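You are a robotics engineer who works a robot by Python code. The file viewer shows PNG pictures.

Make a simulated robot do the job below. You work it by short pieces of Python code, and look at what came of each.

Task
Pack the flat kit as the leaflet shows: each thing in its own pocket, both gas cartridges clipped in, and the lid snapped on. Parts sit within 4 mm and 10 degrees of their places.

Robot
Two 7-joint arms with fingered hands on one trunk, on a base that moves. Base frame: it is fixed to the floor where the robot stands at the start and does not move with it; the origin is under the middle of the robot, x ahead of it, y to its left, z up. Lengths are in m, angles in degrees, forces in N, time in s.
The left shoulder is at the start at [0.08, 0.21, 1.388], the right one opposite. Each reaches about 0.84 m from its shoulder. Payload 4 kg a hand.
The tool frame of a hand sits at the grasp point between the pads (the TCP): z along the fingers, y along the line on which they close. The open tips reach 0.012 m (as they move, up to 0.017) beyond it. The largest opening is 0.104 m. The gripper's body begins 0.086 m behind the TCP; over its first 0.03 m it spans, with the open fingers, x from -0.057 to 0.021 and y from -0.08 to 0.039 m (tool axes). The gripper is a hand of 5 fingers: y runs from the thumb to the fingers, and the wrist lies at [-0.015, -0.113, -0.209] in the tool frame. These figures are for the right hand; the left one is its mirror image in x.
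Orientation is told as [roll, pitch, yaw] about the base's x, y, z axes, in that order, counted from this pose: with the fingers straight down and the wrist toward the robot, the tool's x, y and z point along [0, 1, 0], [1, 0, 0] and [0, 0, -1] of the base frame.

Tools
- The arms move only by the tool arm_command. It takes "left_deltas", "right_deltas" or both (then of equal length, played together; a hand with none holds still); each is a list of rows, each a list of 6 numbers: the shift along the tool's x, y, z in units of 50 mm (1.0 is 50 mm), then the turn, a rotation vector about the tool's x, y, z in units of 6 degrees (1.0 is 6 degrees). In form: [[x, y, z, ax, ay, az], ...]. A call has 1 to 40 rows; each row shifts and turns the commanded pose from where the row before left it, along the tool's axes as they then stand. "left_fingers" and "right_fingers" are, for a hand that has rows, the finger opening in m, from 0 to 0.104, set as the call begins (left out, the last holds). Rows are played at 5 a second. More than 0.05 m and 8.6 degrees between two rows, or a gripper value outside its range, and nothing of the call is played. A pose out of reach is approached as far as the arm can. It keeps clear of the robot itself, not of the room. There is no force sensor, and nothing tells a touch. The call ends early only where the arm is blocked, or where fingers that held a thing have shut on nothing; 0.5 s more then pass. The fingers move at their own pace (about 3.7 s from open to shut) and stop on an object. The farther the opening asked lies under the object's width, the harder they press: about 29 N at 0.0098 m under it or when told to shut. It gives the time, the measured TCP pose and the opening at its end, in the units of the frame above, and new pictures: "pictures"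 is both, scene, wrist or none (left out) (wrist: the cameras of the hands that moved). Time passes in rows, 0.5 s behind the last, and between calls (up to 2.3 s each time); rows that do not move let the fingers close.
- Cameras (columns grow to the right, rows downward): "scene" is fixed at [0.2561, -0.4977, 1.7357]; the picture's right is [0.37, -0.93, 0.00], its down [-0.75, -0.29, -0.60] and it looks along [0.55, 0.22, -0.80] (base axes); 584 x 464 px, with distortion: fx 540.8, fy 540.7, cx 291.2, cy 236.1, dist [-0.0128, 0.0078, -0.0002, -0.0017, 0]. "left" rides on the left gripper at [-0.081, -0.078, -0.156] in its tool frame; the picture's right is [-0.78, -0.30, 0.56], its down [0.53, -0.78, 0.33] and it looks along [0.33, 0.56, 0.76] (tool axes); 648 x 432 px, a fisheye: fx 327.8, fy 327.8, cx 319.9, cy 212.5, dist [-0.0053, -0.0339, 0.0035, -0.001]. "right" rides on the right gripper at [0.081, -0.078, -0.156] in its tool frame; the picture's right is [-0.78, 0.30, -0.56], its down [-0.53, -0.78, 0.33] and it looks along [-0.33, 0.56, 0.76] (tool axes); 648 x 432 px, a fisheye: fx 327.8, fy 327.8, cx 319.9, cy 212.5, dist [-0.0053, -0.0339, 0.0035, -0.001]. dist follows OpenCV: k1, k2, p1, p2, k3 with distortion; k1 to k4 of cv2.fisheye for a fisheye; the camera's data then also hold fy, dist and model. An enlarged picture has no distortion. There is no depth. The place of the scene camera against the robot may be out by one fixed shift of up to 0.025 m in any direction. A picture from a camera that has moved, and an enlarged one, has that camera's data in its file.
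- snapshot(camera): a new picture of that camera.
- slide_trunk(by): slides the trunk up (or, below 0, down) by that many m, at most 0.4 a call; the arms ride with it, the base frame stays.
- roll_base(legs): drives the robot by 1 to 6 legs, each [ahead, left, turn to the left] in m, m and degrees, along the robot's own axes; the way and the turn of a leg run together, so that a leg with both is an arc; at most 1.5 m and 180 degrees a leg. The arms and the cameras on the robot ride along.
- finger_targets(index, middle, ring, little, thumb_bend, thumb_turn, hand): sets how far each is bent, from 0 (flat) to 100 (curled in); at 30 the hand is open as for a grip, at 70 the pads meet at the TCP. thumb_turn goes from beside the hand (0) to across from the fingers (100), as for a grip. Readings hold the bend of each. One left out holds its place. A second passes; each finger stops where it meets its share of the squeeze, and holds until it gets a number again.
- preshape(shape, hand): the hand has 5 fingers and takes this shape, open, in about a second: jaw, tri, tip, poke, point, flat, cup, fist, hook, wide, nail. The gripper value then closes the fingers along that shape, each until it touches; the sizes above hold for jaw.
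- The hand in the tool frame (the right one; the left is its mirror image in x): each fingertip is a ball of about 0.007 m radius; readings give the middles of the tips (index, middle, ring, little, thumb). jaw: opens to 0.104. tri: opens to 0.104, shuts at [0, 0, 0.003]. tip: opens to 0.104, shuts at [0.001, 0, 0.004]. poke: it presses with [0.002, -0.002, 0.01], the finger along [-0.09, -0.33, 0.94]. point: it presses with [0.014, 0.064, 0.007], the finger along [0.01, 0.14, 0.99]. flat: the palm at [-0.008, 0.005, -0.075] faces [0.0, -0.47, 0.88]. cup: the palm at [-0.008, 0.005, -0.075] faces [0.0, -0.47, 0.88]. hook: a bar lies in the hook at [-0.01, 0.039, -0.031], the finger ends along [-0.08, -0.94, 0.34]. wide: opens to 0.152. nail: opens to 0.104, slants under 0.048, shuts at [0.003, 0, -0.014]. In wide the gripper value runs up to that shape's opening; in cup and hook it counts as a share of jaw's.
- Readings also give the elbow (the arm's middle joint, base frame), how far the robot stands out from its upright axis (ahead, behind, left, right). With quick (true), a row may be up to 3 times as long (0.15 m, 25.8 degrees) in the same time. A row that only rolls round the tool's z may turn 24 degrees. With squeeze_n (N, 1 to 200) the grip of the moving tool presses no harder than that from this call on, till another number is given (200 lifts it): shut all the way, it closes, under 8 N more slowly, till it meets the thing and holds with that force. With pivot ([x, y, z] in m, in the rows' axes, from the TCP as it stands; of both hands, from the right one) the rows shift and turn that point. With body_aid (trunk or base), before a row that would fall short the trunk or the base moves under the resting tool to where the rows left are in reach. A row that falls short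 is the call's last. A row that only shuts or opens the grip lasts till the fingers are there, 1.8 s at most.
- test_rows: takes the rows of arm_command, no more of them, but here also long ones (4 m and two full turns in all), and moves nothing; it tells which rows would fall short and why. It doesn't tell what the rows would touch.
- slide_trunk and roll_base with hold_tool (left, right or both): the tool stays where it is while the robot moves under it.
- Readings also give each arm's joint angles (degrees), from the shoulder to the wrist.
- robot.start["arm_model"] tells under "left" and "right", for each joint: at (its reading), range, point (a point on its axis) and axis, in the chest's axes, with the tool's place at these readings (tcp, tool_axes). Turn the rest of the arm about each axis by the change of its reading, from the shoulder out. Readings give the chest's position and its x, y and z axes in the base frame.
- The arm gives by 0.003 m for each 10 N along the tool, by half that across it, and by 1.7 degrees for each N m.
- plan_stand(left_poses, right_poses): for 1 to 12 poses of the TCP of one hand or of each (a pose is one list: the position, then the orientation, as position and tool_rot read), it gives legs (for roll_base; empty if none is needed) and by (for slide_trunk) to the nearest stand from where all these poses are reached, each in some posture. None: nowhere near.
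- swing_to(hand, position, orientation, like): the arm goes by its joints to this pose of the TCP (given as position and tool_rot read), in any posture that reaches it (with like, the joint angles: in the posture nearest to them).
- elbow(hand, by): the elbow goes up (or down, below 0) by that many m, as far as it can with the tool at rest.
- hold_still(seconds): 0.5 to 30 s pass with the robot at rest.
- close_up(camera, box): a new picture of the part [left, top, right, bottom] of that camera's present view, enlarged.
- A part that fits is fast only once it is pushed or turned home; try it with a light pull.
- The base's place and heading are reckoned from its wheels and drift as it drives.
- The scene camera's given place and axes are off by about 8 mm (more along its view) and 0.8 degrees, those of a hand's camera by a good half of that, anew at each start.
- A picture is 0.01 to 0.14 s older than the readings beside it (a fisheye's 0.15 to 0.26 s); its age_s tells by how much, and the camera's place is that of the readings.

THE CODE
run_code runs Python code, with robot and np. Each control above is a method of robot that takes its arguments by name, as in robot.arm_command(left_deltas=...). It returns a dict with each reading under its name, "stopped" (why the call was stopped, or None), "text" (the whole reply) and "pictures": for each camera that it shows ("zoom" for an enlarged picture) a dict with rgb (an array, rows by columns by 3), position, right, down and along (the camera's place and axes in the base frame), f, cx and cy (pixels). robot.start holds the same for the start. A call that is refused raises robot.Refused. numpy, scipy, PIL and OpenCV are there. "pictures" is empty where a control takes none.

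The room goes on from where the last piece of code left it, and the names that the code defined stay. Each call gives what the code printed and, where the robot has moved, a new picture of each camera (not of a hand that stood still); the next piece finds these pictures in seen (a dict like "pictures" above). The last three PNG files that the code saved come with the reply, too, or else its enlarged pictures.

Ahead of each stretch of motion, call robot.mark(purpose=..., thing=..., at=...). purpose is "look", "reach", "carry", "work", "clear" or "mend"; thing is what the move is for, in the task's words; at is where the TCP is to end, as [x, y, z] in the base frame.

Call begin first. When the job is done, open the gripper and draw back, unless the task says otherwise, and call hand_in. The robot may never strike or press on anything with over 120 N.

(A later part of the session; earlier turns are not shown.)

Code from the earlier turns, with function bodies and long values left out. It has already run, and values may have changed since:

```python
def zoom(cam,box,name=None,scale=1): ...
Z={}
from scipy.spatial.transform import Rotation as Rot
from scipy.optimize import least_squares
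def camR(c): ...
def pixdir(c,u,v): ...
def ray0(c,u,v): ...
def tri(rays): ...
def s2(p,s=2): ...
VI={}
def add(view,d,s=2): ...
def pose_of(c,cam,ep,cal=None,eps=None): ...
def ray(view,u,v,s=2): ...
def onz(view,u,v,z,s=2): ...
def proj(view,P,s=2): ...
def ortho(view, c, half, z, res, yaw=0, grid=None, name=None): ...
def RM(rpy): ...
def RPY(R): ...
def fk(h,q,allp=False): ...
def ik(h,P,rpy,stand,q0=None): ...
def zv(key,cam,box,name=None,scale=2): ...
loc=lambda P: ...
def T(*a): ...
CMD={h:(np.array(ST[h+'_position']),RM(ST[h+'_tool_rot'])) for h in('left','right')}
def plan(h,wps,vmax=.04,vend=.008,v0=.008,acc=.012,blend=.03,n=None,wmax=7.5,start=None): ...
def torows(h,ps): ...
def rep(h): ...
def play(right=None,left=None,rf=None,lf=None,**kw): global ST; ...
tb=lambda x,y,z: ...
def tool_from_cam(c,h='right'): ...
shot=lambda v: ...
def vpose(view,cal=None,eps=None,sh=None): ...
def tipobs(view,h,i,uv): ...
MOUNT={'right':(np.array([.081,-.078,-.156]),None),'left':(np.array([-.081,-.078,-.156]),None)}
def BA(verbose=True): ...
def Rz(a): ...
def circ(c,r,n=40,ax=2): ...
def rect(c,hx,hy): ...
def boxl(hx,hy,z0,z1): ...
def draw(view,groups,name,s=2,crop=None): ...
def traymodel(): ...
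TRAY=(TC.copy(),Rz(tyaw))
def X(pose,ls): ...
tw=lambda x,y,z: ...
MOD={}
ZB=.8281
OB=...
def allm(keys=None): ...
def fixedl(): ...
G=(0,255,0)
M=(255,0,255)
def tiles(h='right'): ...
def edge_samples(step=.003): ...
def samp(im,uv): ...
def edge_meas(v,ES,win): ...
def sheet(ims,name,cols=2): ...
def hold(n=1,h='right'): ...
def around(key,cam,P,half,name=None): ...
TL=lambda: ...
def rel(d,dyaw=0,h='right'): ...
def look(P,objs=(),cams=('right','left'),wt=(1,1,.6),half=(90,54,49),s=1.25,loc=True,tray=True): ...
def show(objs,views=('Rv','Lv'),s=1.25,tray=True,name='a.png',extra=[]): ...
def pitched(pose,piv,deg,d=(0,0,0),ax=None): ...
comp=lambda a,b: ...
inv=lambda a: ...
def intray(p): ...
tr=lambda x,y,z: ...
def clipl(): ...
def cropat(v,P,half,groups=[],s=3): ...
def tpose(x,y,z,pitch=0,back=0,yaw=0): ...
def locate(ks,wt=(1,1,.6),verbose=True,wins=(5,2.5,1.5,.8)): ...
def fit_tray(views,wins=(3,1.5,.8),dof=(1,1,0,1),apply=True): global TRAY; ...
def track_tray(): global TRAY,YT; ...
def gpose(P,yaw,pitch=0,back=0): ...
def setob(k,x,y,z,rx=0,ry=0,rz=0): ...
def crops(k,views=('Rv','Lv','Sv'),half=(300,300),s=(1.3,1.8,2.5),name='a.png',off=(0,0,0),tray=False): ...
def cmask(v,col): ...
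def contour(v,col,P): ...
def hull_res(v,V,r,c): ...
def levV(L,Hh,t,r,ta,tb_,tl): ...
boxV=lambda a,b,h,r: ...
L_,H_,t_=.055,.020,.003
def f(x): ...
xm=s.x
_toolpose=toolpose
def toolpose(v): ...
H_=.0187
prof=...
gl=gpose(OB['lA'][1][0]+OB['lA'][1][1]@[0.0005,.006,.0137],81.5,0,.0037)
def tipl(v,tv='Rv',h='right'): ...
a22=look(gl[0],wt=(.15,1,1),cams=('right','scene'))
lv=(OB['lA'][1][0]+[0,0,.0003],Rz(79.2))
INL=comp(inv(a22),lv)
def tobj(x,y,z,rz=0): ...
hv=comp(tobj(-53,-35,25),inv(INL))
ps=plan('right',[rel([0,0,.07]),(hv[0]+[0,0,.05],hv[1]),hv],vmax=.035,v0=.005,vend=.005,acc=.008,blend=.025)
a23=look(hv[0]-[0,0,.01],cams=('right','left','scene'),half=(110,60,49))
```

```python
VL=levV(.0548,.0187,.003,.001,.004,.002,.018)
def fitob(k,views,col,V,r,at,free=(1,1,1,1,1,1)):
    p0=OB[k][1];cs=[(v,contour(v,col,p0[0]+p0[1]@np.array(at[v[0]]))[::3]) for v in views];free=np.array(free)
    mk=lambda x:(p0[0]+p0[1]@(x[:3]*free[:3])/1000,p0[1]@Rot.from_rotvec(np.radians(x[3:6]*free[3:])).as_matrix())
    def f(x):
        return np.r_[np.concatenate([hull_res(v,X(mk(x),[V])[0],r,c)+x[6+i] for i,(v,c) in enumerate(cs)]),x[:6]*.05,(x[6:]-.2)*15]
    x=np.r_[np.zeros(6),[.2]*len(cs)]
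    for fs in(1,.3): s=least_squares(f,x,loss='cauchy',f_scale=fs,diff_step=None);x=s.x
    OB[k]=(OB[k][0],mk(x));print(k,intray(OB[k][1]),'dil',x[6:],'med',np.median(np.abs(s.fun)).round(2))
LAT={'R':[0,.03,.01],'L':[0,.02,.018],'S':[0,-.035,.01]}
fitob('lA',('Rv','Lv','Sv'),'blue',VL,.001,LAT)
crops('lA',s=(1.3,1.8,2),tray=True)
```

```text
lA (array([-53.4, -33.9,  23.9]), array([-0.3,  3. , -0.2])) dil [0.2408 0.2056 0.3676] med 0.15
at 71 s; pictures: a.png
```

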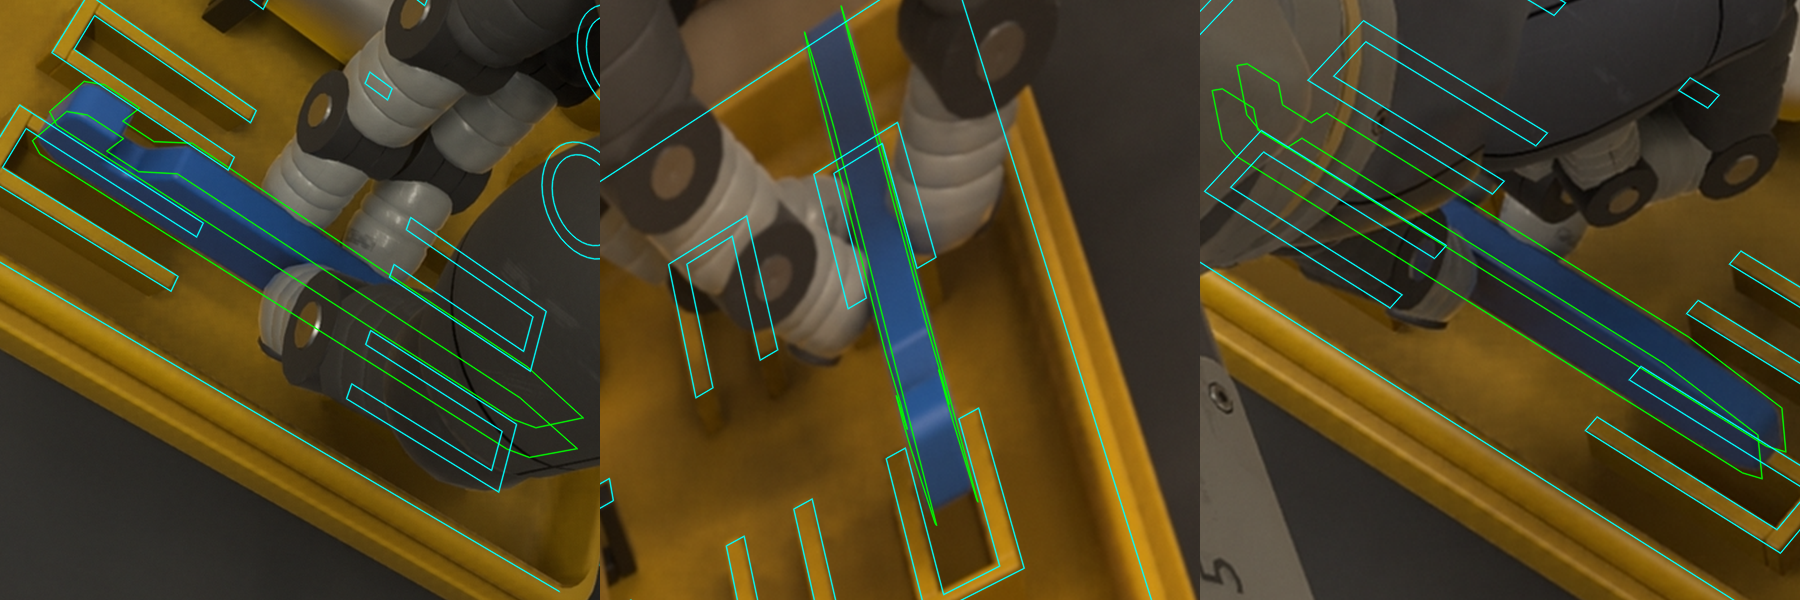

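```python
def objmove(k,tgt,h='right'):
    D=comp(tgt,inv(OB[k][1]));return comp(D,CMD[h])
t1=tobj(-53,-34.8,15);t1=(t1[0],t1[1]@Rot.from_euler('y',1.5,degrees=True).as_matrix());c1=objmove('lA',t1)
play(right=plan('right',[c1],vmax=.004,v0=.003,vend=.002,acc=.002))
OB['lA']=('lever',t1)
a24=look(t1[0]+[0,0,.008],cams=('right','left','scene'),half=(110,60,49))
fitob('lA',('Rv','Lv','Sv'),'blue',VL,.001,LAT)
crops('lA',s=(1.2,1.7,1.9),tray=True)
```

```text
right t 72.1 stop None pos [0.7022, -0.1677, 0.8568] rot [0.1, -1.4, -10.0] err mm [-0.5  3.   4.1] cmdrot [ 0.1 -1.3 -9.6] w 0.0032
  tips [[0.0098, 0.009, 0.0045], [-0.0083, 0.0073, 0.0031], [-0.0249, -0.0055, -0.0643], [-0.037, -0.0063, -0.0689], [0.0015, -0.0111, 0.0027]] bend [69.0, 70.0, 100.0, 100.0, 68.0, 100.0] q [-11.9, 13.1, -47.9, 85.3, -22.8, -72.8, 59.6] chest [0.2979, -0.1373, 1.316]
["right joints allow a turn about the tool's z of: [130.0, -210.0]"]
loc [(262, 0.18), (220, 0.11), (3, 0.51)] corr [-0.7 -0.5 -0. ] [-0.12  0.24  0.15] tool [ 0.7037 -0.1694  0.8533] [ -0.08  -1.14 -10.04] vs cmd [1.  1.4 0.6]
loc [(198, 0.33), (140, 0.1), (57, 0.17)] corr [-0.2 -2.6 -2. ] [-0.05  0.22 -0.11] tool [0.879  0.1433 0.9588] [ -0.41  -0.13 -80.22] vs cmd [ 0.2 -2.6 -1.9]
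lA (array([-53. , -34.9,  16.9]), array([-1.2, -0.5,  0.1])) dil [0.137  0.2138 1.0848] med 0.21
at 72 s; pictures: scene, right, a.png
```

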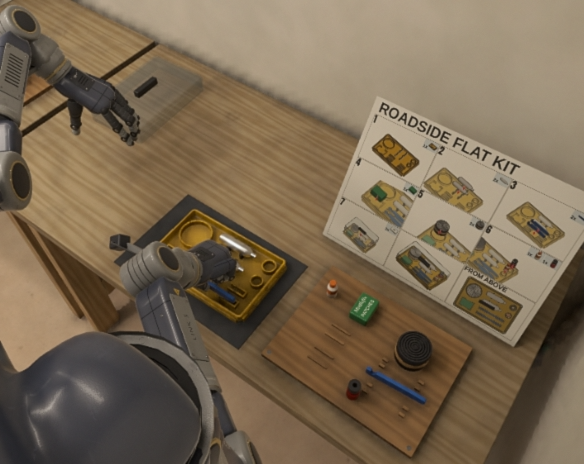

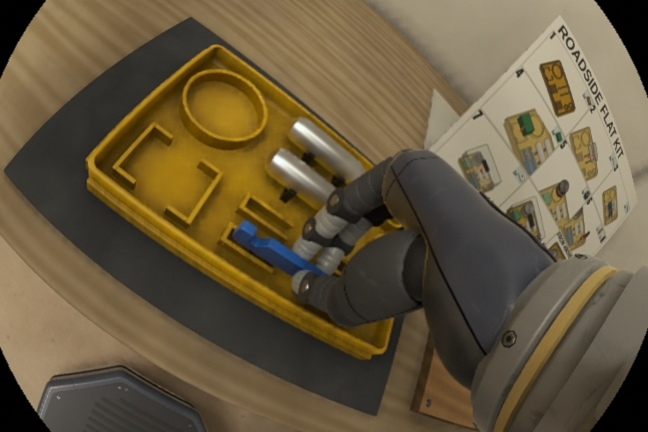

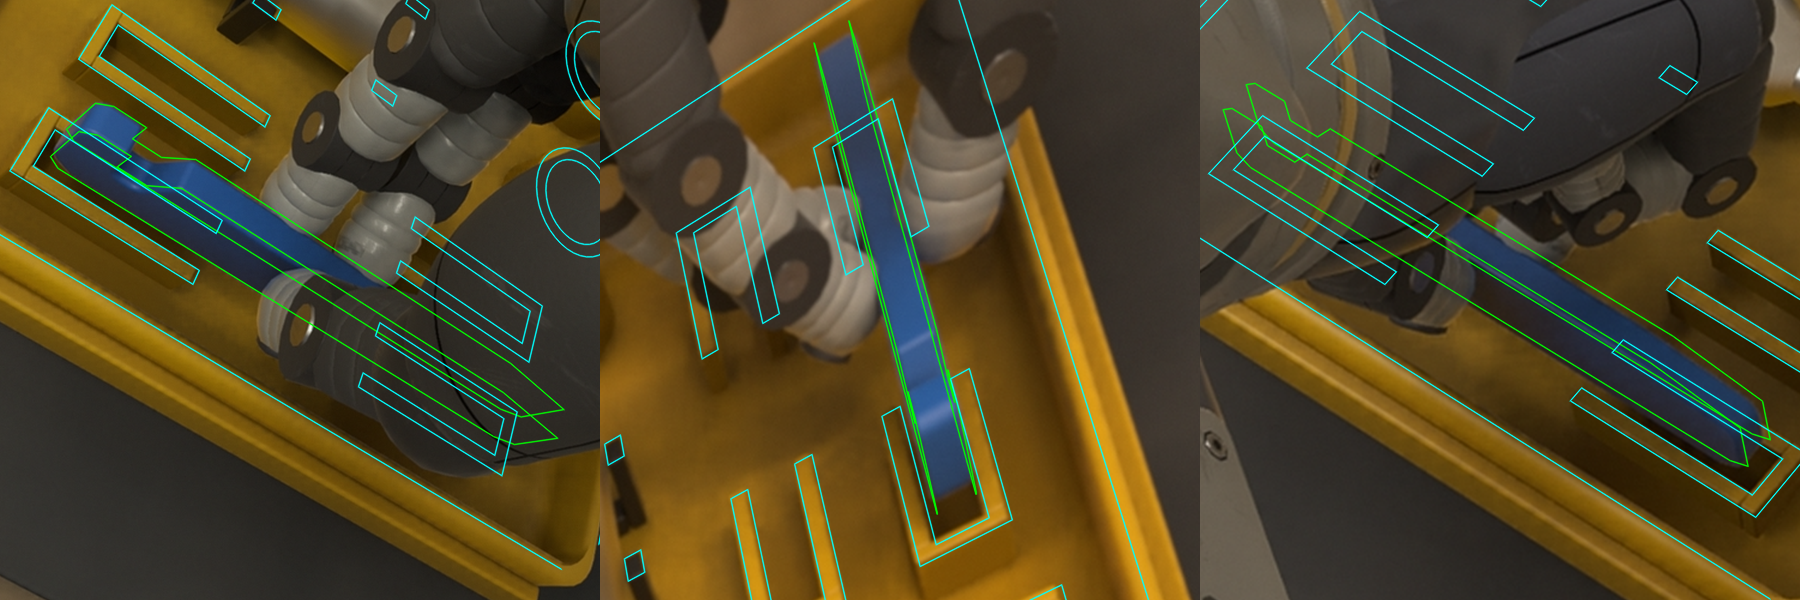

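```python
play(right=plan('right',[rel(tr(.0002,0,-.009))],vmax=.003,v0=.002,vend=.002,acc=.002))
setob('lA',-53,-34.8,6.5)
a25=look(OB['lA'][1][0]+[0,0,.008],cams=('right','left','scene'),half=(110,60,49))
crops('lA',s=(1.2,1.7,1.9),tray=False)
```

```text
right t 73.2 stop None pos [0.7034, -0.1691, 0.8482] rot [0.1, -1.4, -10.1] err mm [0.5 1.7 4.5] cmdrot [ 0.1 -1.3 -9.6] w 0.0023
  tips [[0.0098, 0.009, 0.0045], [-0.0081, 0.008, 0.0046], [-0.0249, -0.0055, -0.0643], [-0.037, -0.0063, -0.0689], [0.0015, -0.0111, 0.0027]] bend [69.0, 69.0, 100.0, 100.0, 68.0, 100.0] q [-11.8, 12.9, -47.8, 83.9, -23.2, -71.2, 60.2] chest [0.2978, -0.1373, 1.316]
["right joints allow a turn about the tool's z of: [130.0, -210.0]"]
loc [(261, 0.18), (197, 0.15), (2, 0.55)] corr [-2.4 -0.4 -0.8] [ 0.12 -0.06  0.14] tool [ 0.7043 -0.1696  0.8447] [  0.11  -1.47 -10.04] vs cmd [1.4 1.2 1. ]
loc [(186, 0.35), (136, 0.11), (59, 0.19)] corr [-0.1 -2.7 -2.1] [-0.05  0.22 -0.11] tool [0.879  0.1433 0.9587] [ -0.41  -0.13 -80.22] vs cmd [ 0.3 -2.7 -1.9]
at 73 s; pictures: scene, right, a.png
```

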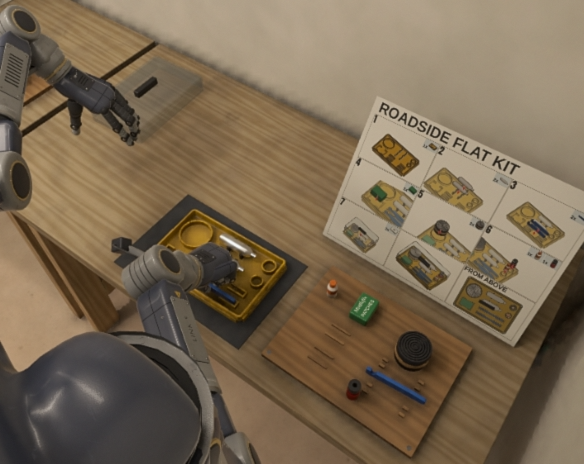

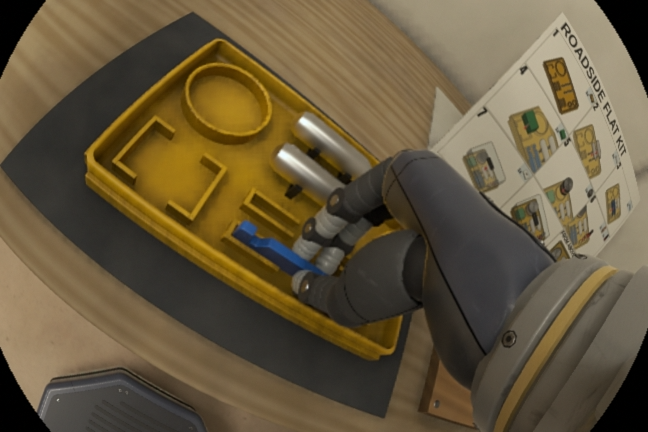

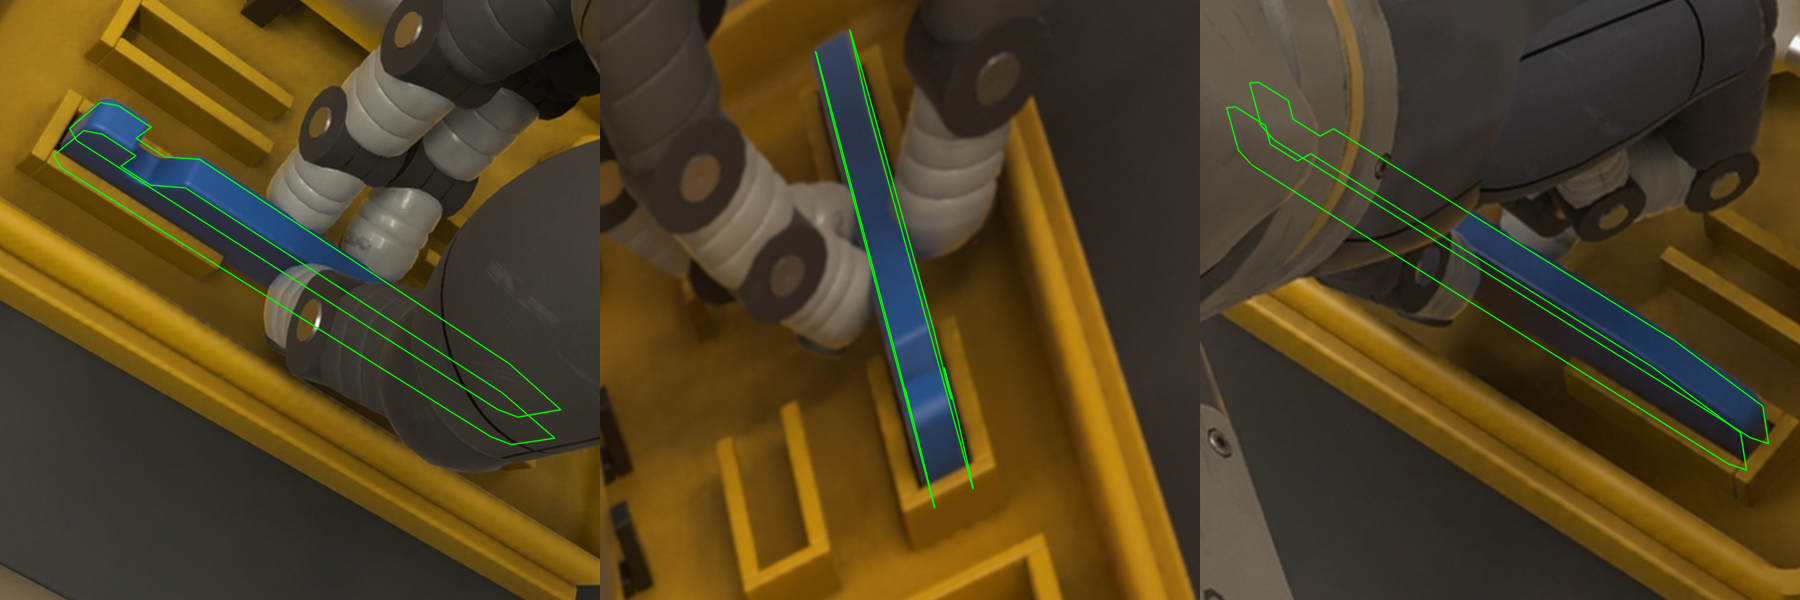

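```python
robot.mark(purpose='clear',thing='tyre lever',at=list(CMD['right'][0]+[0,0,.05]))
play(right=[rel(tr(.0003,0,-.001))]*4,rf=.012)
gl=gpose(OB['lB'][1][0]+OB['lB'][1][1]@[0.0003,.0,.0135],-9+1.5,10,.0037)
robot.mark(purpose='reach',thing='second tyre lever',at=list(gl[0]))
CMD['right']=(CMD['right'][0]+[.0012,.001,.0008],Rz(-.4)@CMD['right'][1])
ps=plan('right',[rel([0,0,.065]),(gl[0]+[0,0,.07],gl[1]),(gl[0]+[0,0,.028],gl[1])],vmax=.035,v0=.005,vend=.005,acc=.008,blend=.025)
play(right=ps)
track_tray()
a26=look(gl[0],wt=(.15,1,1),cams=('right','scene'))
setob('lA',-53,-35,5.3)
sheet([draw('Rv',[(allm(['lB','tube']),G),(tipl('Rv'),M)],None,s=1.1),draw('St',[(allm(['lA']),G)],None,s=1.5)],'a.png')
```

```text
right t 74.5 stop None pos [0.7048, -0.17, 0.8466] rot [0.1, -1.4, -10.2] err mm [1.6 0.8 3.9] cmdrot [ 0.1 -1.3 -9.6] w 0.0136
  tips [[0.0091, 0.0132, 0.0044], [-0.0083, 0.0145, 0.0037], [-0.0251, -0.0046, -0.0627], [-0.0367, -0.0064, -0.0681], [0.0009, -0.0129, 0.002]] bend [65.0, 64.0, 100.0, 100.0, 65.0, 100.0] q [-11.8, 12.9, -47.8, 83.6, -23.2, -71.0, 60.2] chest [0.2981, -0.1374, 1.3161]
["right joints allow a turn about the tool's z of: [130.0, -210.0]"]
right t 78.6 stop None pos [0.6462, -0.5469, 0.8754] rot [-0.2, -10.0, -7.7] err mm [-2.2  1.1  2.2] cmdrot [  0.  -10.   -7.5] w 0.0122
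  tips [[0.0091, 0.0132, 0.0044], [-0.0082, 0.0132, 0.0039], [-0.0256, -0.0072, -0.0546], [-0.0359, -0.0071, -0.0617], [0.0002, -0.014, 0.0024]] bend [65.0, 65.0, 95.0, 96.0, 65.0, 100.0] q [26.1, -4.9, 5.0, 99.3, 32.1, -58.1, -45.6] chest [0.2962, -0.1366, 1.3175]
["right joints allow a turn about the tool's z of: [240.0, -200.0]"]
tray n 228 med 0.18 shift (array([0.1, 0.4, 0. ]), array([ 0. ,  0. , -0.1]))
moved (array([-0., -0.,  0.]), array([ 0.,  0., -0.]))
loc [(47, 0.33), (36, 0.07), (99, 0.12)] corr [-0.5 -2.  -2.1] [0.18 0.13 0.16] tool [ 0.6498 -0.5487  0.872 ] [ 0.02 -9.9  -7.59] vs cmd [ 1.5 -0.7 -1.2]
at 79 s; pictures: scene, right, a.png
```

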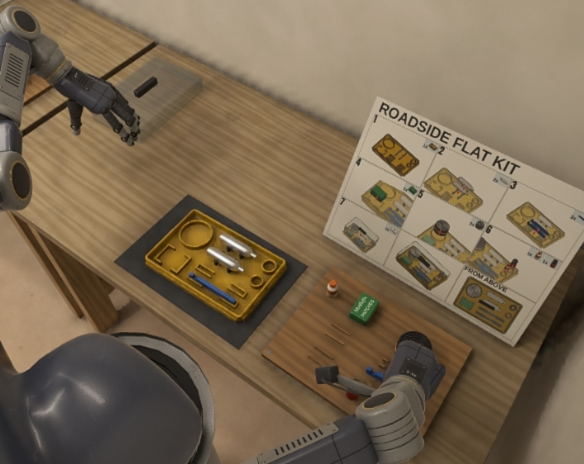

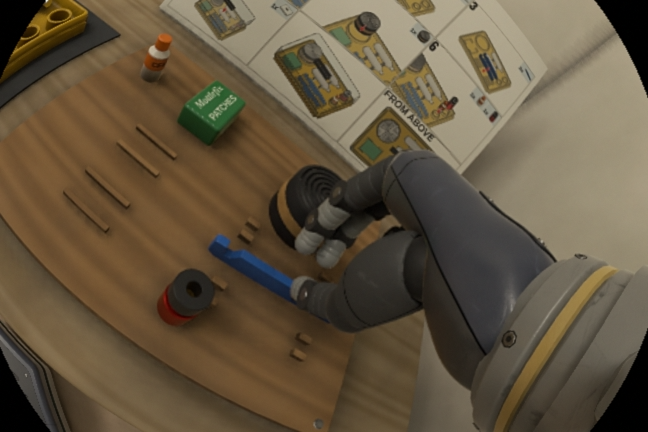

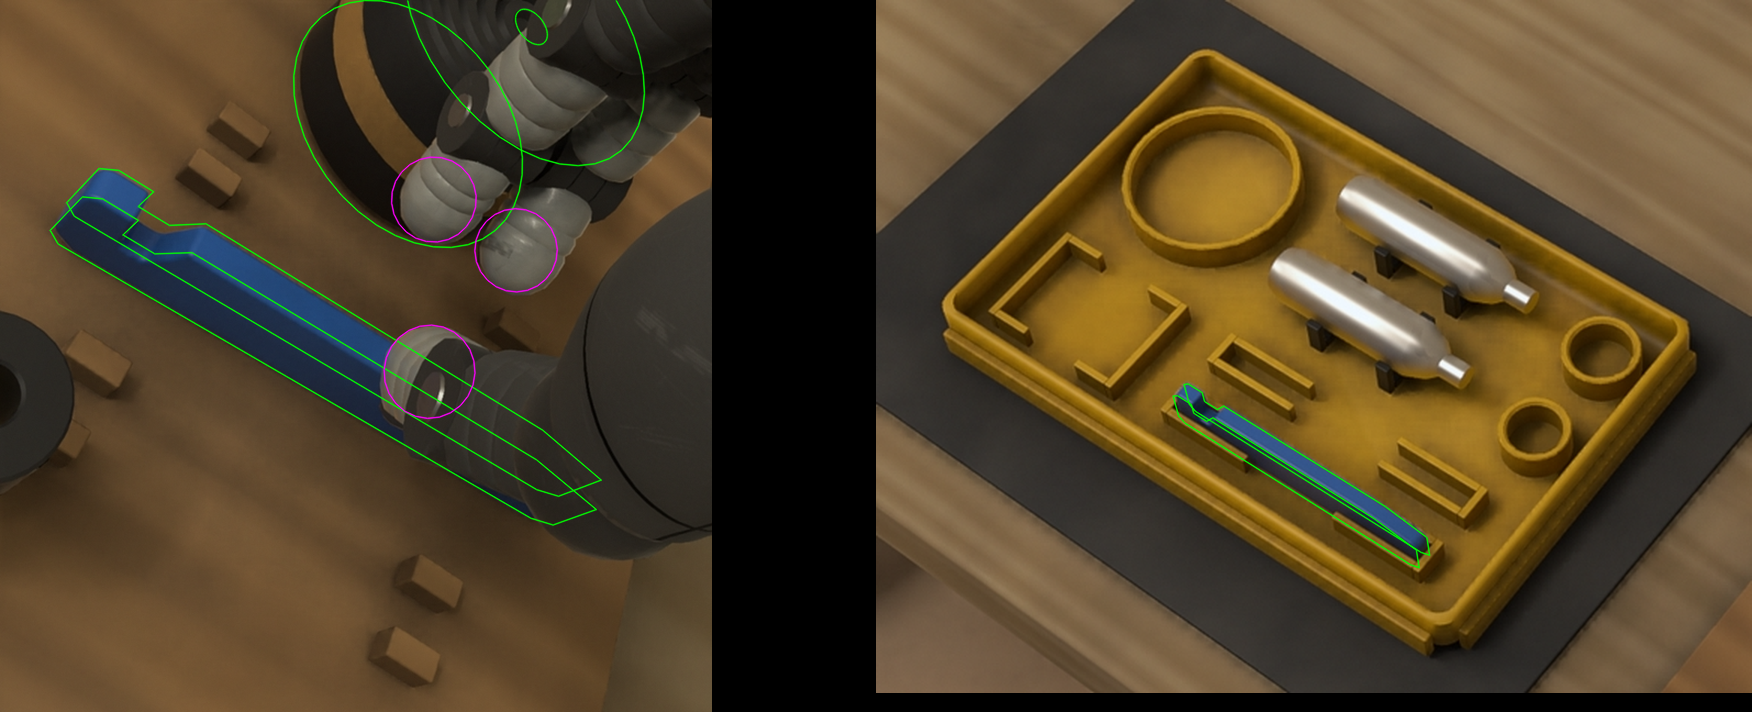

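```python
CMD['right']=a26
gl=gpose(OB['lB'][1][0]+OB['lB'][1][1]@[0.0,.0,.0128],-9+1.5,10,.0037)
play(right=plan('right',[(gl[0]+[0,0,.018],gl[1]),gl],vmax=.007,v0=.004,vend=.002,acc=.003,blend=.004),rf=.015)
a27=locate(tiles(),wt=(.15,1,1))
assert np.abs(a27[0]-gl[0]).max()<.002
play(right=hold(1),rf=.0,squeeze_n=5)
a28=look(gl[0],wt=(.15,1,1),cams=('right','scene'))
show(['lB','tube'],('Rv','Sv'),s=1.1,tray=False)
```

```text
right t 79.8 stop None pos [0.6466, -0.5472, 0.8509] rot [0.1, -10.6, -7.3] err mm [-1.5  0.7  6.4] cmdrot [  0.  -10.   -7.5] w 0.014
  tips [[0.009, 0.0145, 0.004], [-0.0083, 0.0141, 0.0036], [-0.0256, -0.0072, -0.0546], [-0.0359, -0.0071, -0.0617], [0.0004, -0.0158, 0.0029]] bend [64.0, 65.0, 95.0, 96.0, 65.0, 100.0] q [26.1, -5.6, 5.4, 94.5, 35.3, -53.8, -50.3] chest [0.2958, -0.1373, 1.3172]
["right joints allow a turn about the tool's z of: [230.0, -160.0]"]
loc [(46, 0.34), (12, 0.06), (111, 0.1)] corr [ 0.2 -1.   1.9] [0.24 0.13 0.27] tool [ 0.6488 -0.5477  0.8482] [  0.2  -10.41  -7.17] vs cmd [0.7 0.2 3.7]
Traceback (most recent call last):
  File "code53", line 6, in <module>
    assert np.abs(a27[0]-gl[0]).max()<.002
           ^^^^^^^^^^^^^^^^^^^^^^^^^^^^^^^
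AssertionError
at 80 s; pictures: scene, right, 433_zoom.png, 434_zoom.png, 435_zoom.png
```

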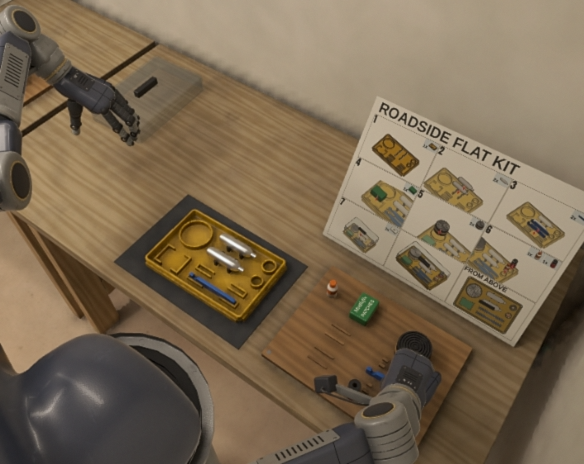

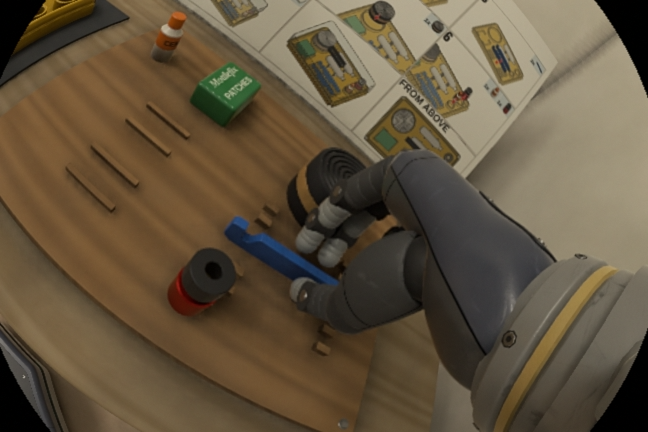

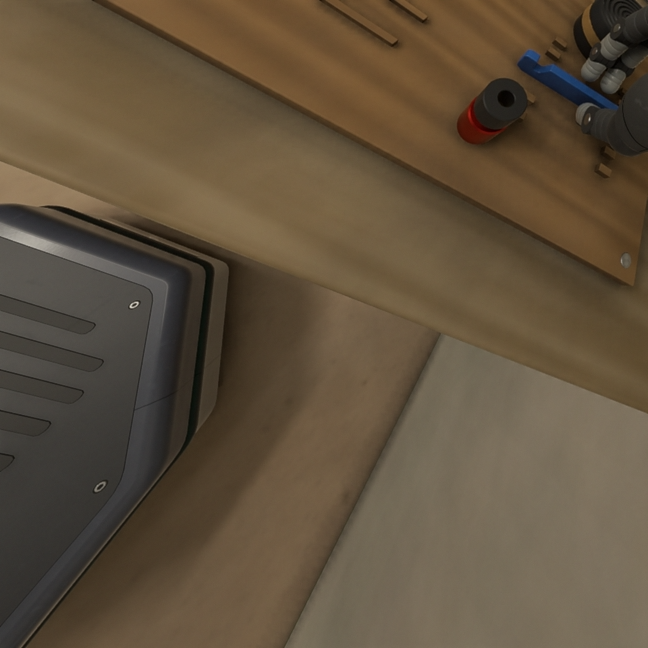

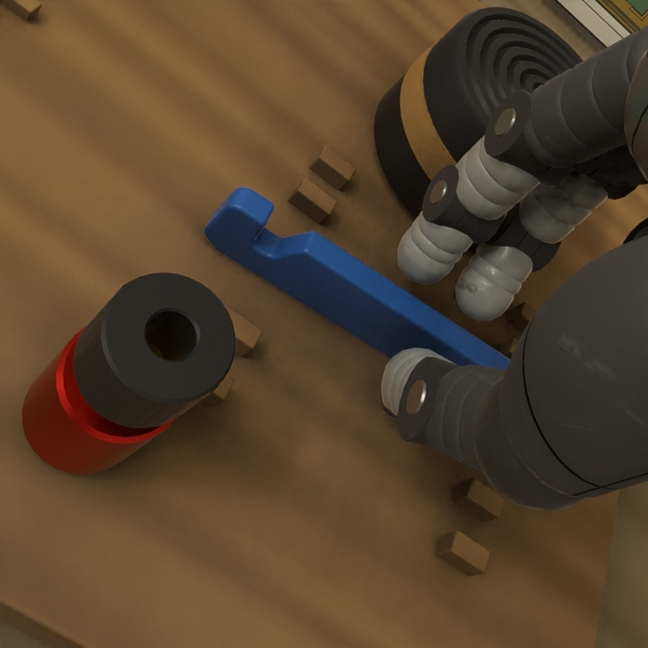

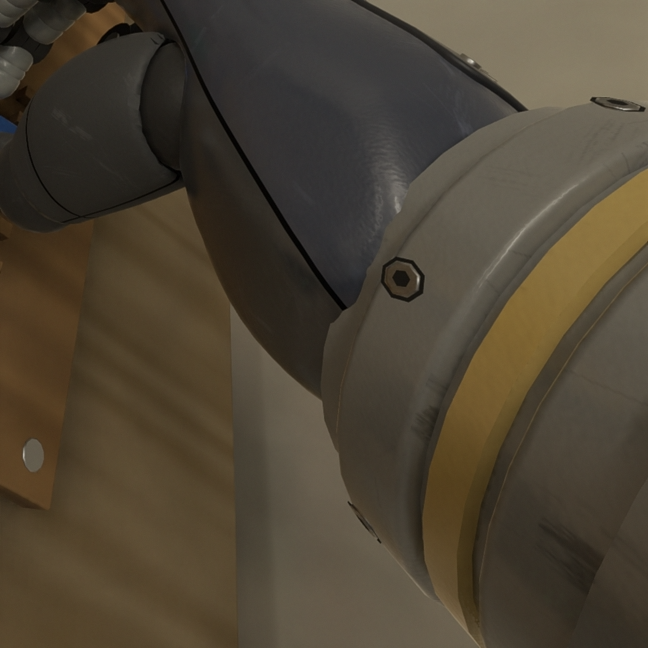

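```python
a28=look(gl[0]+[.02,0,.01],wt=(.15,1,1),cams=('right','scene'))
locate(tiles('left'),wt=(.5,1,1));zv('Lv','left',[250,0,540,8]);P=gl[0]+[.02,0,.02];print(proj('Lv',P,1))
sheet([cropat('Rv',P,(300,300),[(allm(['tube','lB']),G)],s=1.1),cropat('Sv',P,(300,300),[(allm(['tube']),G)],s=1.6),cropat('Lv',P,(300,300),[],s=4)],'a.png',cols=3)
```

```text
loc [(43, 0.35), (11, 0.05), (111, 0.09)] corr [ 0.1 -1.   1.8] [0.24 0.12 0.27] tool [ 0.6488 -0.5477  0.8482] [  0.21 -10.42  -7.17] vs cmd [0.7 0.2 3.6]
loc [(204, 0.36), (145, 0.1), (62, 0.19)] corr [ 0.4 -2.7 -1. ] [-0.07  0.25 -0.11] tool [0.8787 0.143  0.9589] [ -0.4   -0.14 -80.23] vs cmd [-0.  -2.9 -1.7]
[[236.9449 152.7889]]
at 80 s; pictures: a.png
```

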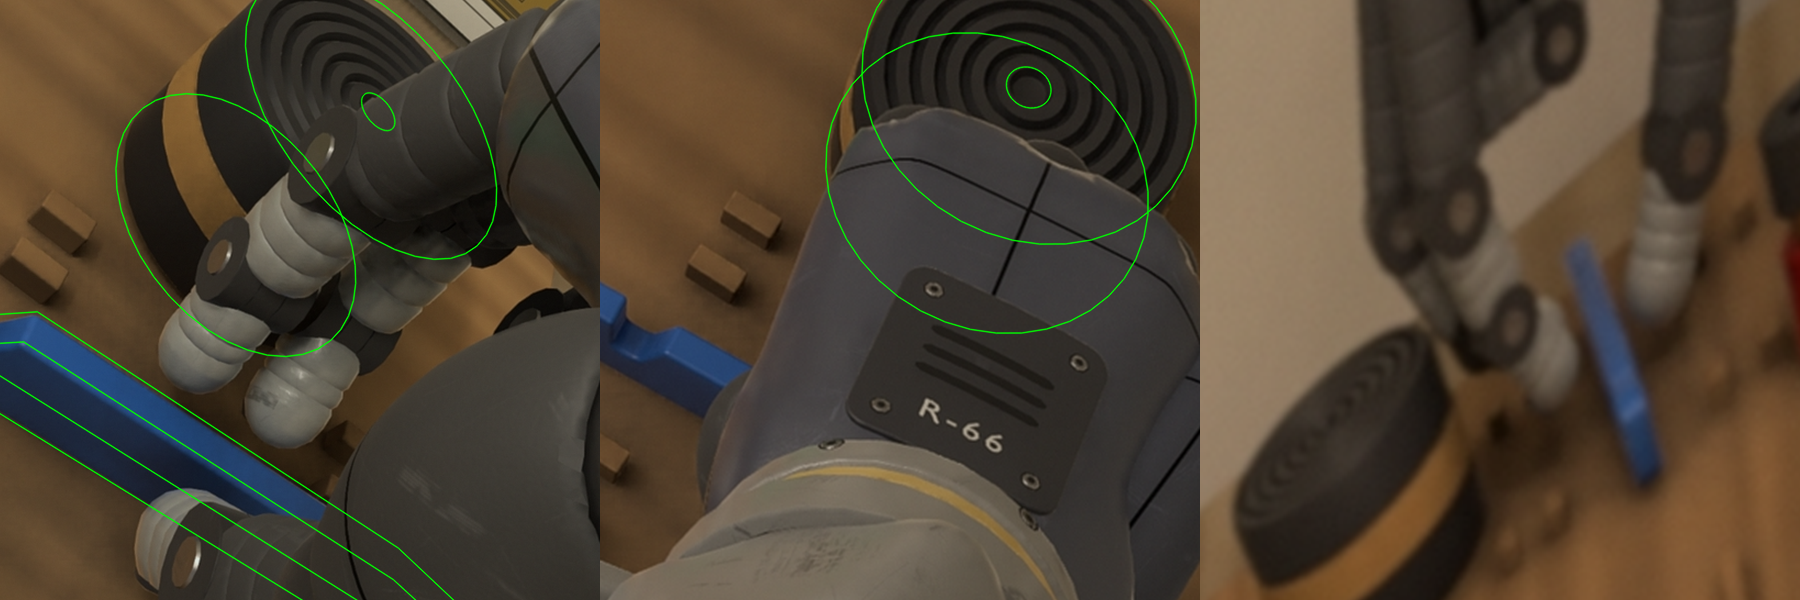

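```python
play(right=[rel([-.0003,0,-.0015]),rel([-.0005,0,-.0025])],rf=.011)
play(right=hold(1),rf=.0,squeeze_n=5)
a28=look(gl[0],wt=(.15,1,1),cams=('right','scene'))
show(['lB','tube'],('Rv','Sv'),s=1,tray=False)
```

```text
right t 80.7 stop None pos [0.6459, -0.5469, 0.8473] rot [0.2, -10.4, -7.3] err mm [-1.7  1.   5.3] cmdrot [  0.  -10.   -7.5] w 0.0116
  tips [[0.0078, 0.0114, 0.0031], [-0.0089, 0.0119, 0.0031], [-0.025, -0.0073, -0.0599], [-0.036, -0.0071, -0.0661], [0.0002, -0.0086, 0.002]] bend [68.0, 68.0, 98.0, 99.0, 66.0, 100.0] q [26.1, -5.6, 5.4, 94.0, 35.4, -53.5, -50.7] chest [0.2954, -0.1375, 1.3178]
["right joints allow a turn about the tool's z of: [230.0, -160.0]"]
right t 81.4 stop None pos [0.6459, -0.547, 0.8475] rot [0.2, -10.4, -7.3] err mm [-1.7  0.9  5.5] cmdrot [  0.  -10.   -7.5] w 0.0099
  tips [[0.0086, 0.01, 0.0043], [-0.0092, 0.0095, 0.0032], [-0.0246, -0.0058, -0.0625], [-0.037, -0.0058, -0.0693], [0.0002, -0.0086, 0.002]] bend [68.0, 68.0, 100.0, 100.0, 66.0, 100.0] q [26.1, -5.6, 5.4, 94.1, 35.4, -53.5, -50.6] chest [0.2955, -0.1376, 1.3179]
["right joints allow a turn about the tool's z of: [230.0, -160.0]"]
loc [(42, 0.35), (11, 0.06), (107, 0.09)] corr [-0.6 -0.9 -1.2] [0.17 0.12 0.12] tool [ 0.6484 -0.5477  0.8432] [  0.15 -10.28  -7.15] vs cmd [0.9 0.2 1.1]
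at 81 s; pictures: scene, right, a.png
```

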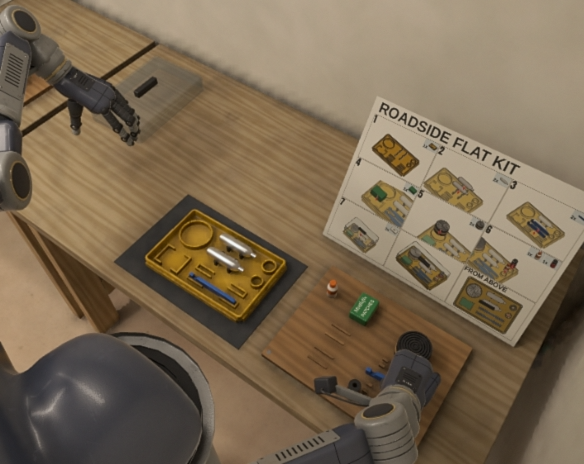

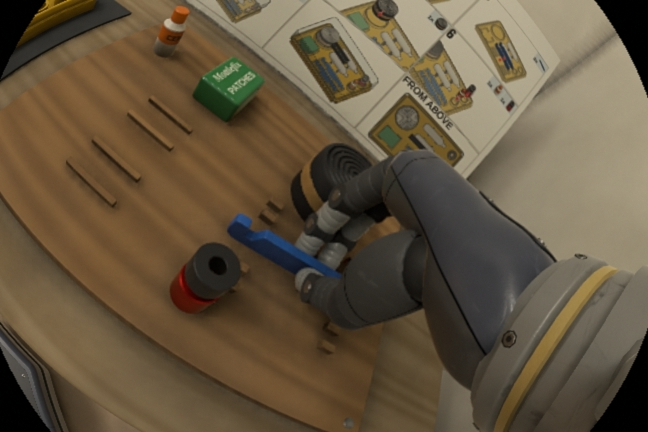

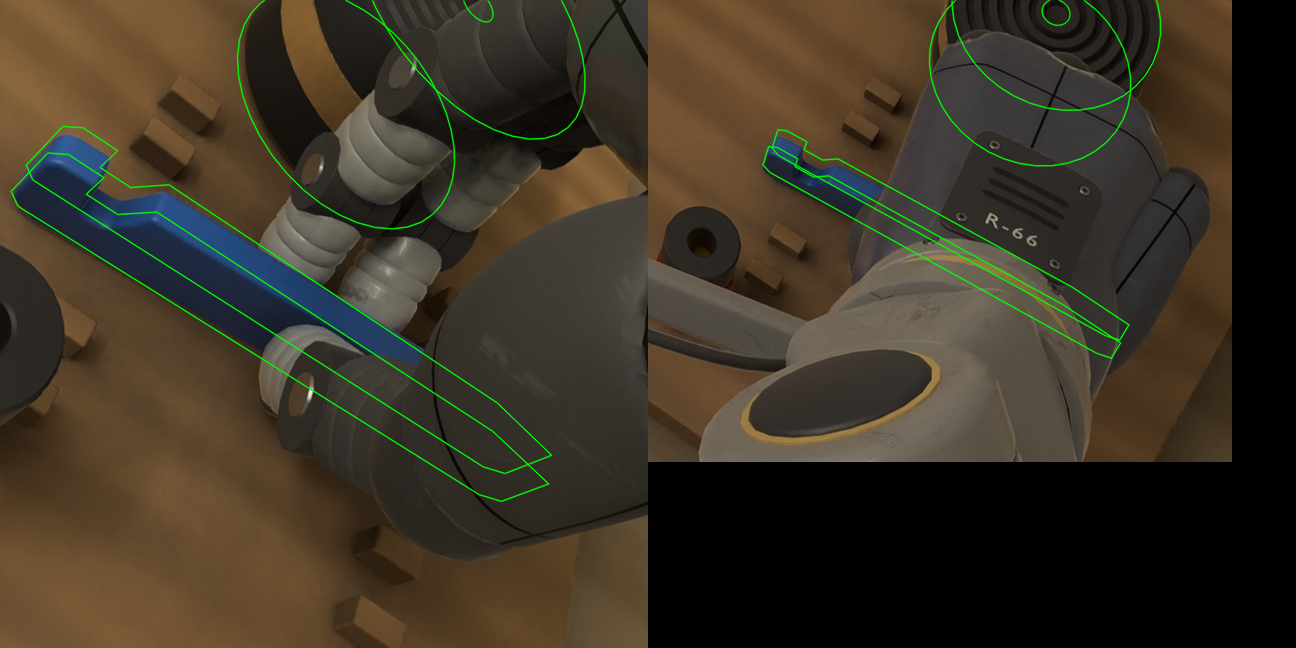

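```python
lv=(OB['lB'][1][0],OB['lB'][1][1]@Rot.from_euler('y',-4,degrees=True).as_matrix());INL=comp(inv(a28),lv)
CMD['right']=a28
hv=comp(tobj(-27,-35,24),inv(INL));print(hv[0],RPY(hv[1]))
robot.mark(purpose='carry',thing='second tyre lever',at=list(hv[0]-[0,0,.019]))
play(right=[rel([0,0,z]) for z in(0,.001,.003,.006)],rf=0.)
a29=look(gl[0],wt=(.15,1,1),cams=('right',));OB['lB']=('lever',comp(a29,INL))
show(['lB'],('Rv',),s=1,tray=False)
```

```text
[ 0.7271 -0.1802  0.8583] [  0.2753  -6.2864 -10.1622]
right t 82.6 stop None pos [0.6457, -0.5475, 0.8533] rot [0.2, -10.4, -7.3] err mm [-2.7  0.2  4.1] cmdrot [  0.1 -10.3  -7.2] w 0.0098
  tips [[0.008, 0.0097, 0.003], [-0.0092, 0.0095, 0.0032], [-0.0243, -0.0053, -0.0635], [-0.037, -0.0058, -0.0693], [0.0002, -0.0086, 0.002]] bend [68.0, 68.0, 100.0, 100.0, 67.0, 100.0] q [26.1, -5.5, 5.4, 95.2, 34.9, -54.5, -49.8] chest [0.2955, -0.1376, 1.3178]
["right joints allow a turn about the tool's z of: [240.0, -190.0]"]
loc [(43, 0.33), (11, 0.15), (111, 0.1)] corr [-1.2 -1.2 -2.5] [0.22 0.11 0.11] tool [ 0.6484 -0.5477  0.8482] [  0.19 -10.31  -7.14] vs cmd [-0. -0. -1.]
at 83 s; pictures: scene, right, a.png
```

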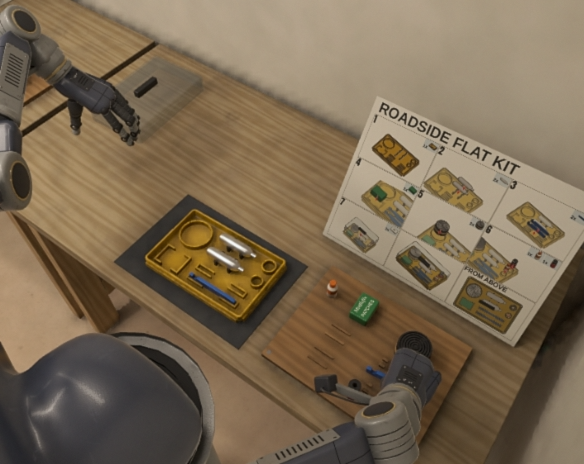

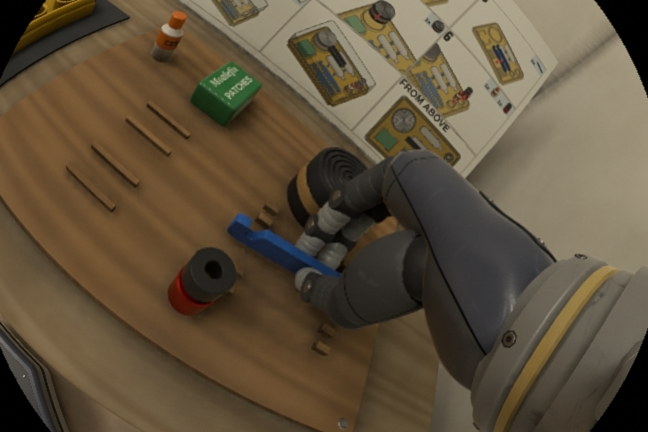

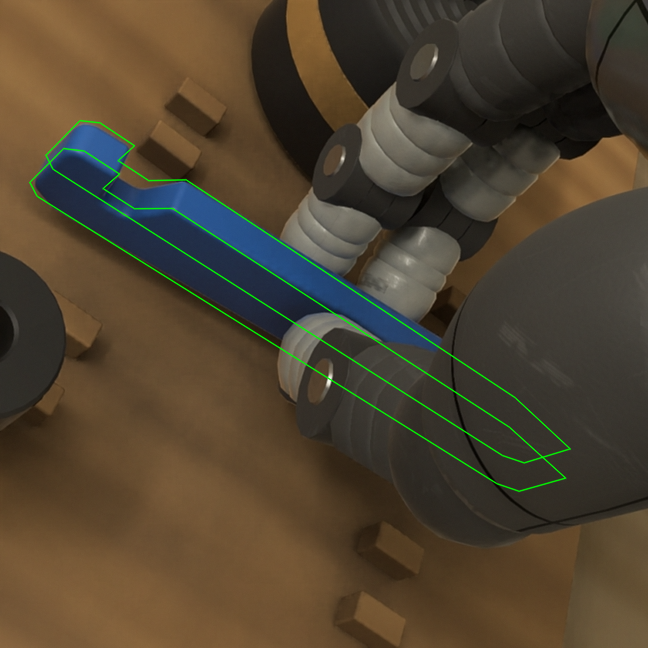

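```python
ps=plan('right',[rel([0,0,.064]),(hv[0]+[0,0,.05],hv[1]),hv],vmax=.035,v0=.005,vend=.005,acc=.007,blend=.022)
play(right=ps)
a30=look(hv[0]-[0,0,.01],cams=('right','left','scene'),half=(110,60,49))
OB['lB']=('lever',comp(a30,INL));print(intray(OB['lB'][1]))
fitob('lB',('Rv','Lv','Sv'),'blue',VL,.001,LAT)
crops('lB',s=(1.2,1.7,1.9),tray=True)
```

```text
right t 86.6 stop None pos [0.727, -0.1786, 0.8607] rot [0.0, -6.5, -10.1] err mm [-0.1  1.6  2.4] cmdrot [  0.3  -6.3 -10.2] w 0.0098
  tips [[0.008, 0.0097, 0.003], [-0.0092, 0.0115, 0.0035], [-0.0243, -0.0053, -0.0635], [-0.037, -0.0058, -0.0693], [0.0009, -0.0092, 0.0016]] bend [68.0, 68.0, 100.0, 100.0, 67.0, 100.0] q [-10.4, 13.1, -48.1, 83.8, -27.2, -68.1, 60.7] chest [0.2964, -0.1377, 1.3176]
["right joints allow a turn about the tool's z of: [130.0, -220.0]"]
loc [(236, 0.15), (206, 0.1), (12, 0.61)] corr [-2.5 -0.7 -0.6] [ 0.05 -0.08  0.05] tool [ 0.7268 -0.179   0.8574] [  0.02  -6.49 -10.09] vs cmd [-0.3  1.2 -0.9]
loc [(165, 0.28), (147, 0.11), (50, 0.19)] corr [ 0.1 -2.3 -1.7] [-0.13  0.18 -0.07] tool [0.8788 0.1432 0.9586] [ -0.4   -0.14 -80.22] vs cmd [ 0.1 -2.8 -2.1]
(array([-27.5, -33.9,  23.1]), array([-0.2, -0.2,  0. ]))
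lB (array([-26.6, -34. ,  23.2]), array([1. , 3.5, 2.8])) dil [0.2093 0.2978 0.3871] med 0.13
at 87 s; pictures: scene, right, a.png
```

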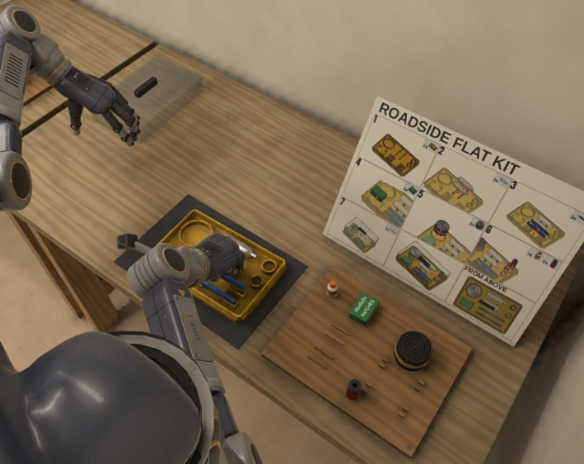

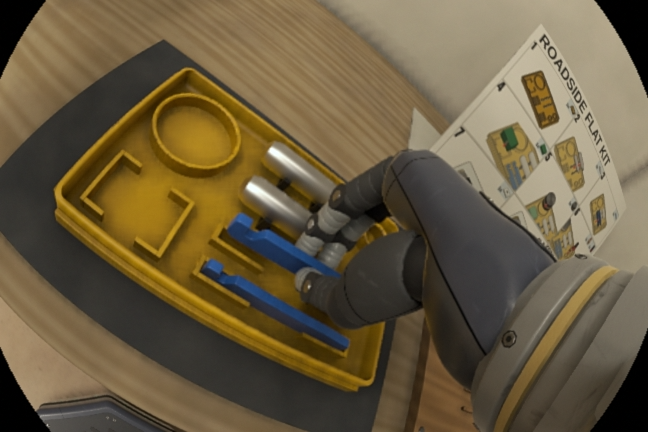

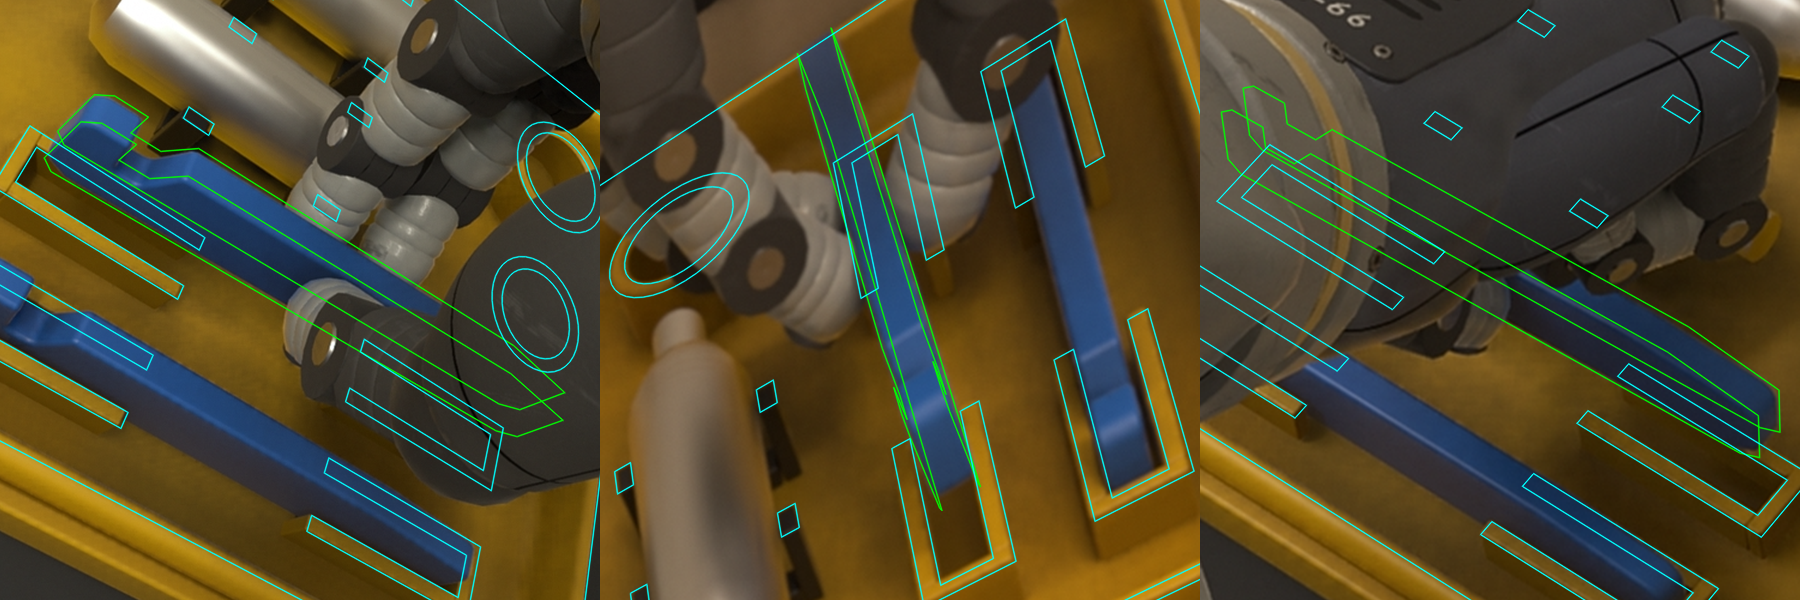

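```python
t1=tobj(-27,-35,15);c1=objmove('lB',t1);print(RPY(c1[1]))
play(right=plan('right',[c1],vmax=.004,v0=.003,vend=.002,acc=.002,wmax=2))
OB['lB']=('lever',t1)
a31=look(t1[0]+[0,0,.008],cams=('right','left','scene'),half=(110,60,49))
fitob('lB',('Rv','Lv','Sv'),'blue',VL,.001,LAT)
crops('lB',s=(1.2,1.7,1.9),tray=True)
```

```text
[ -0.684   -9.7946 -12.8026]
right t 87.4 stop None pos [0.7252, -0.1792, 0.8517] rot [-1.1, -9.7, -12.7] err mm [-0.4  1.4  1.7] cmdrot [ -0.7  -9.8 -12.8] w 0.0098
  tips [[0.008, 0.0097, 0.003], [-0.0092, 0.0115, 0.0035], [-0.0243, -0.0053, -0.0635], [-0.037, -0.0058, -0.0693], [0.0009, -0.0092, 0.0016]] bend [68.0, 68.0, 100.0, 100.0, 67.0, 100.0] q [-12.3, 12.4, -49.0, 81.4, -33.5, -68.6, 67.5] chest [0.2964, -0.1377, 1.3176]
["right joints allow a turn about the tool's z of: [120.0, -230.0]"]
loc [(248, 0.16), (152, 0.17), (11, 0.53)] corr [-0.8 -1.   2.6] [0.63 0.11 0.28] tool [ 0.7262 -0.1802  0.8494] [ -0.59  -9.47 -12.63] vs cmd [ 0.6  0.5 -0.6]
loc [(161, 0.26), (151, 0.1), (51, 0.13)] corr [ 0.  -2.1 -1.6] [-0.13  0.16 -0.07] tool [0.8788 0.1433 0.9589] [ -0.36  -0.14 -80.22] vs cmd [ 0.  -2.6 -1.8]
lB (array([-25.8, -35.6,  15.3]), array([ 0.3, -0.8,  0.4])) dil [0.2016 0.2128 1.8604] med 0.15
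at 87 s; pictures: scene, right, a.png
```

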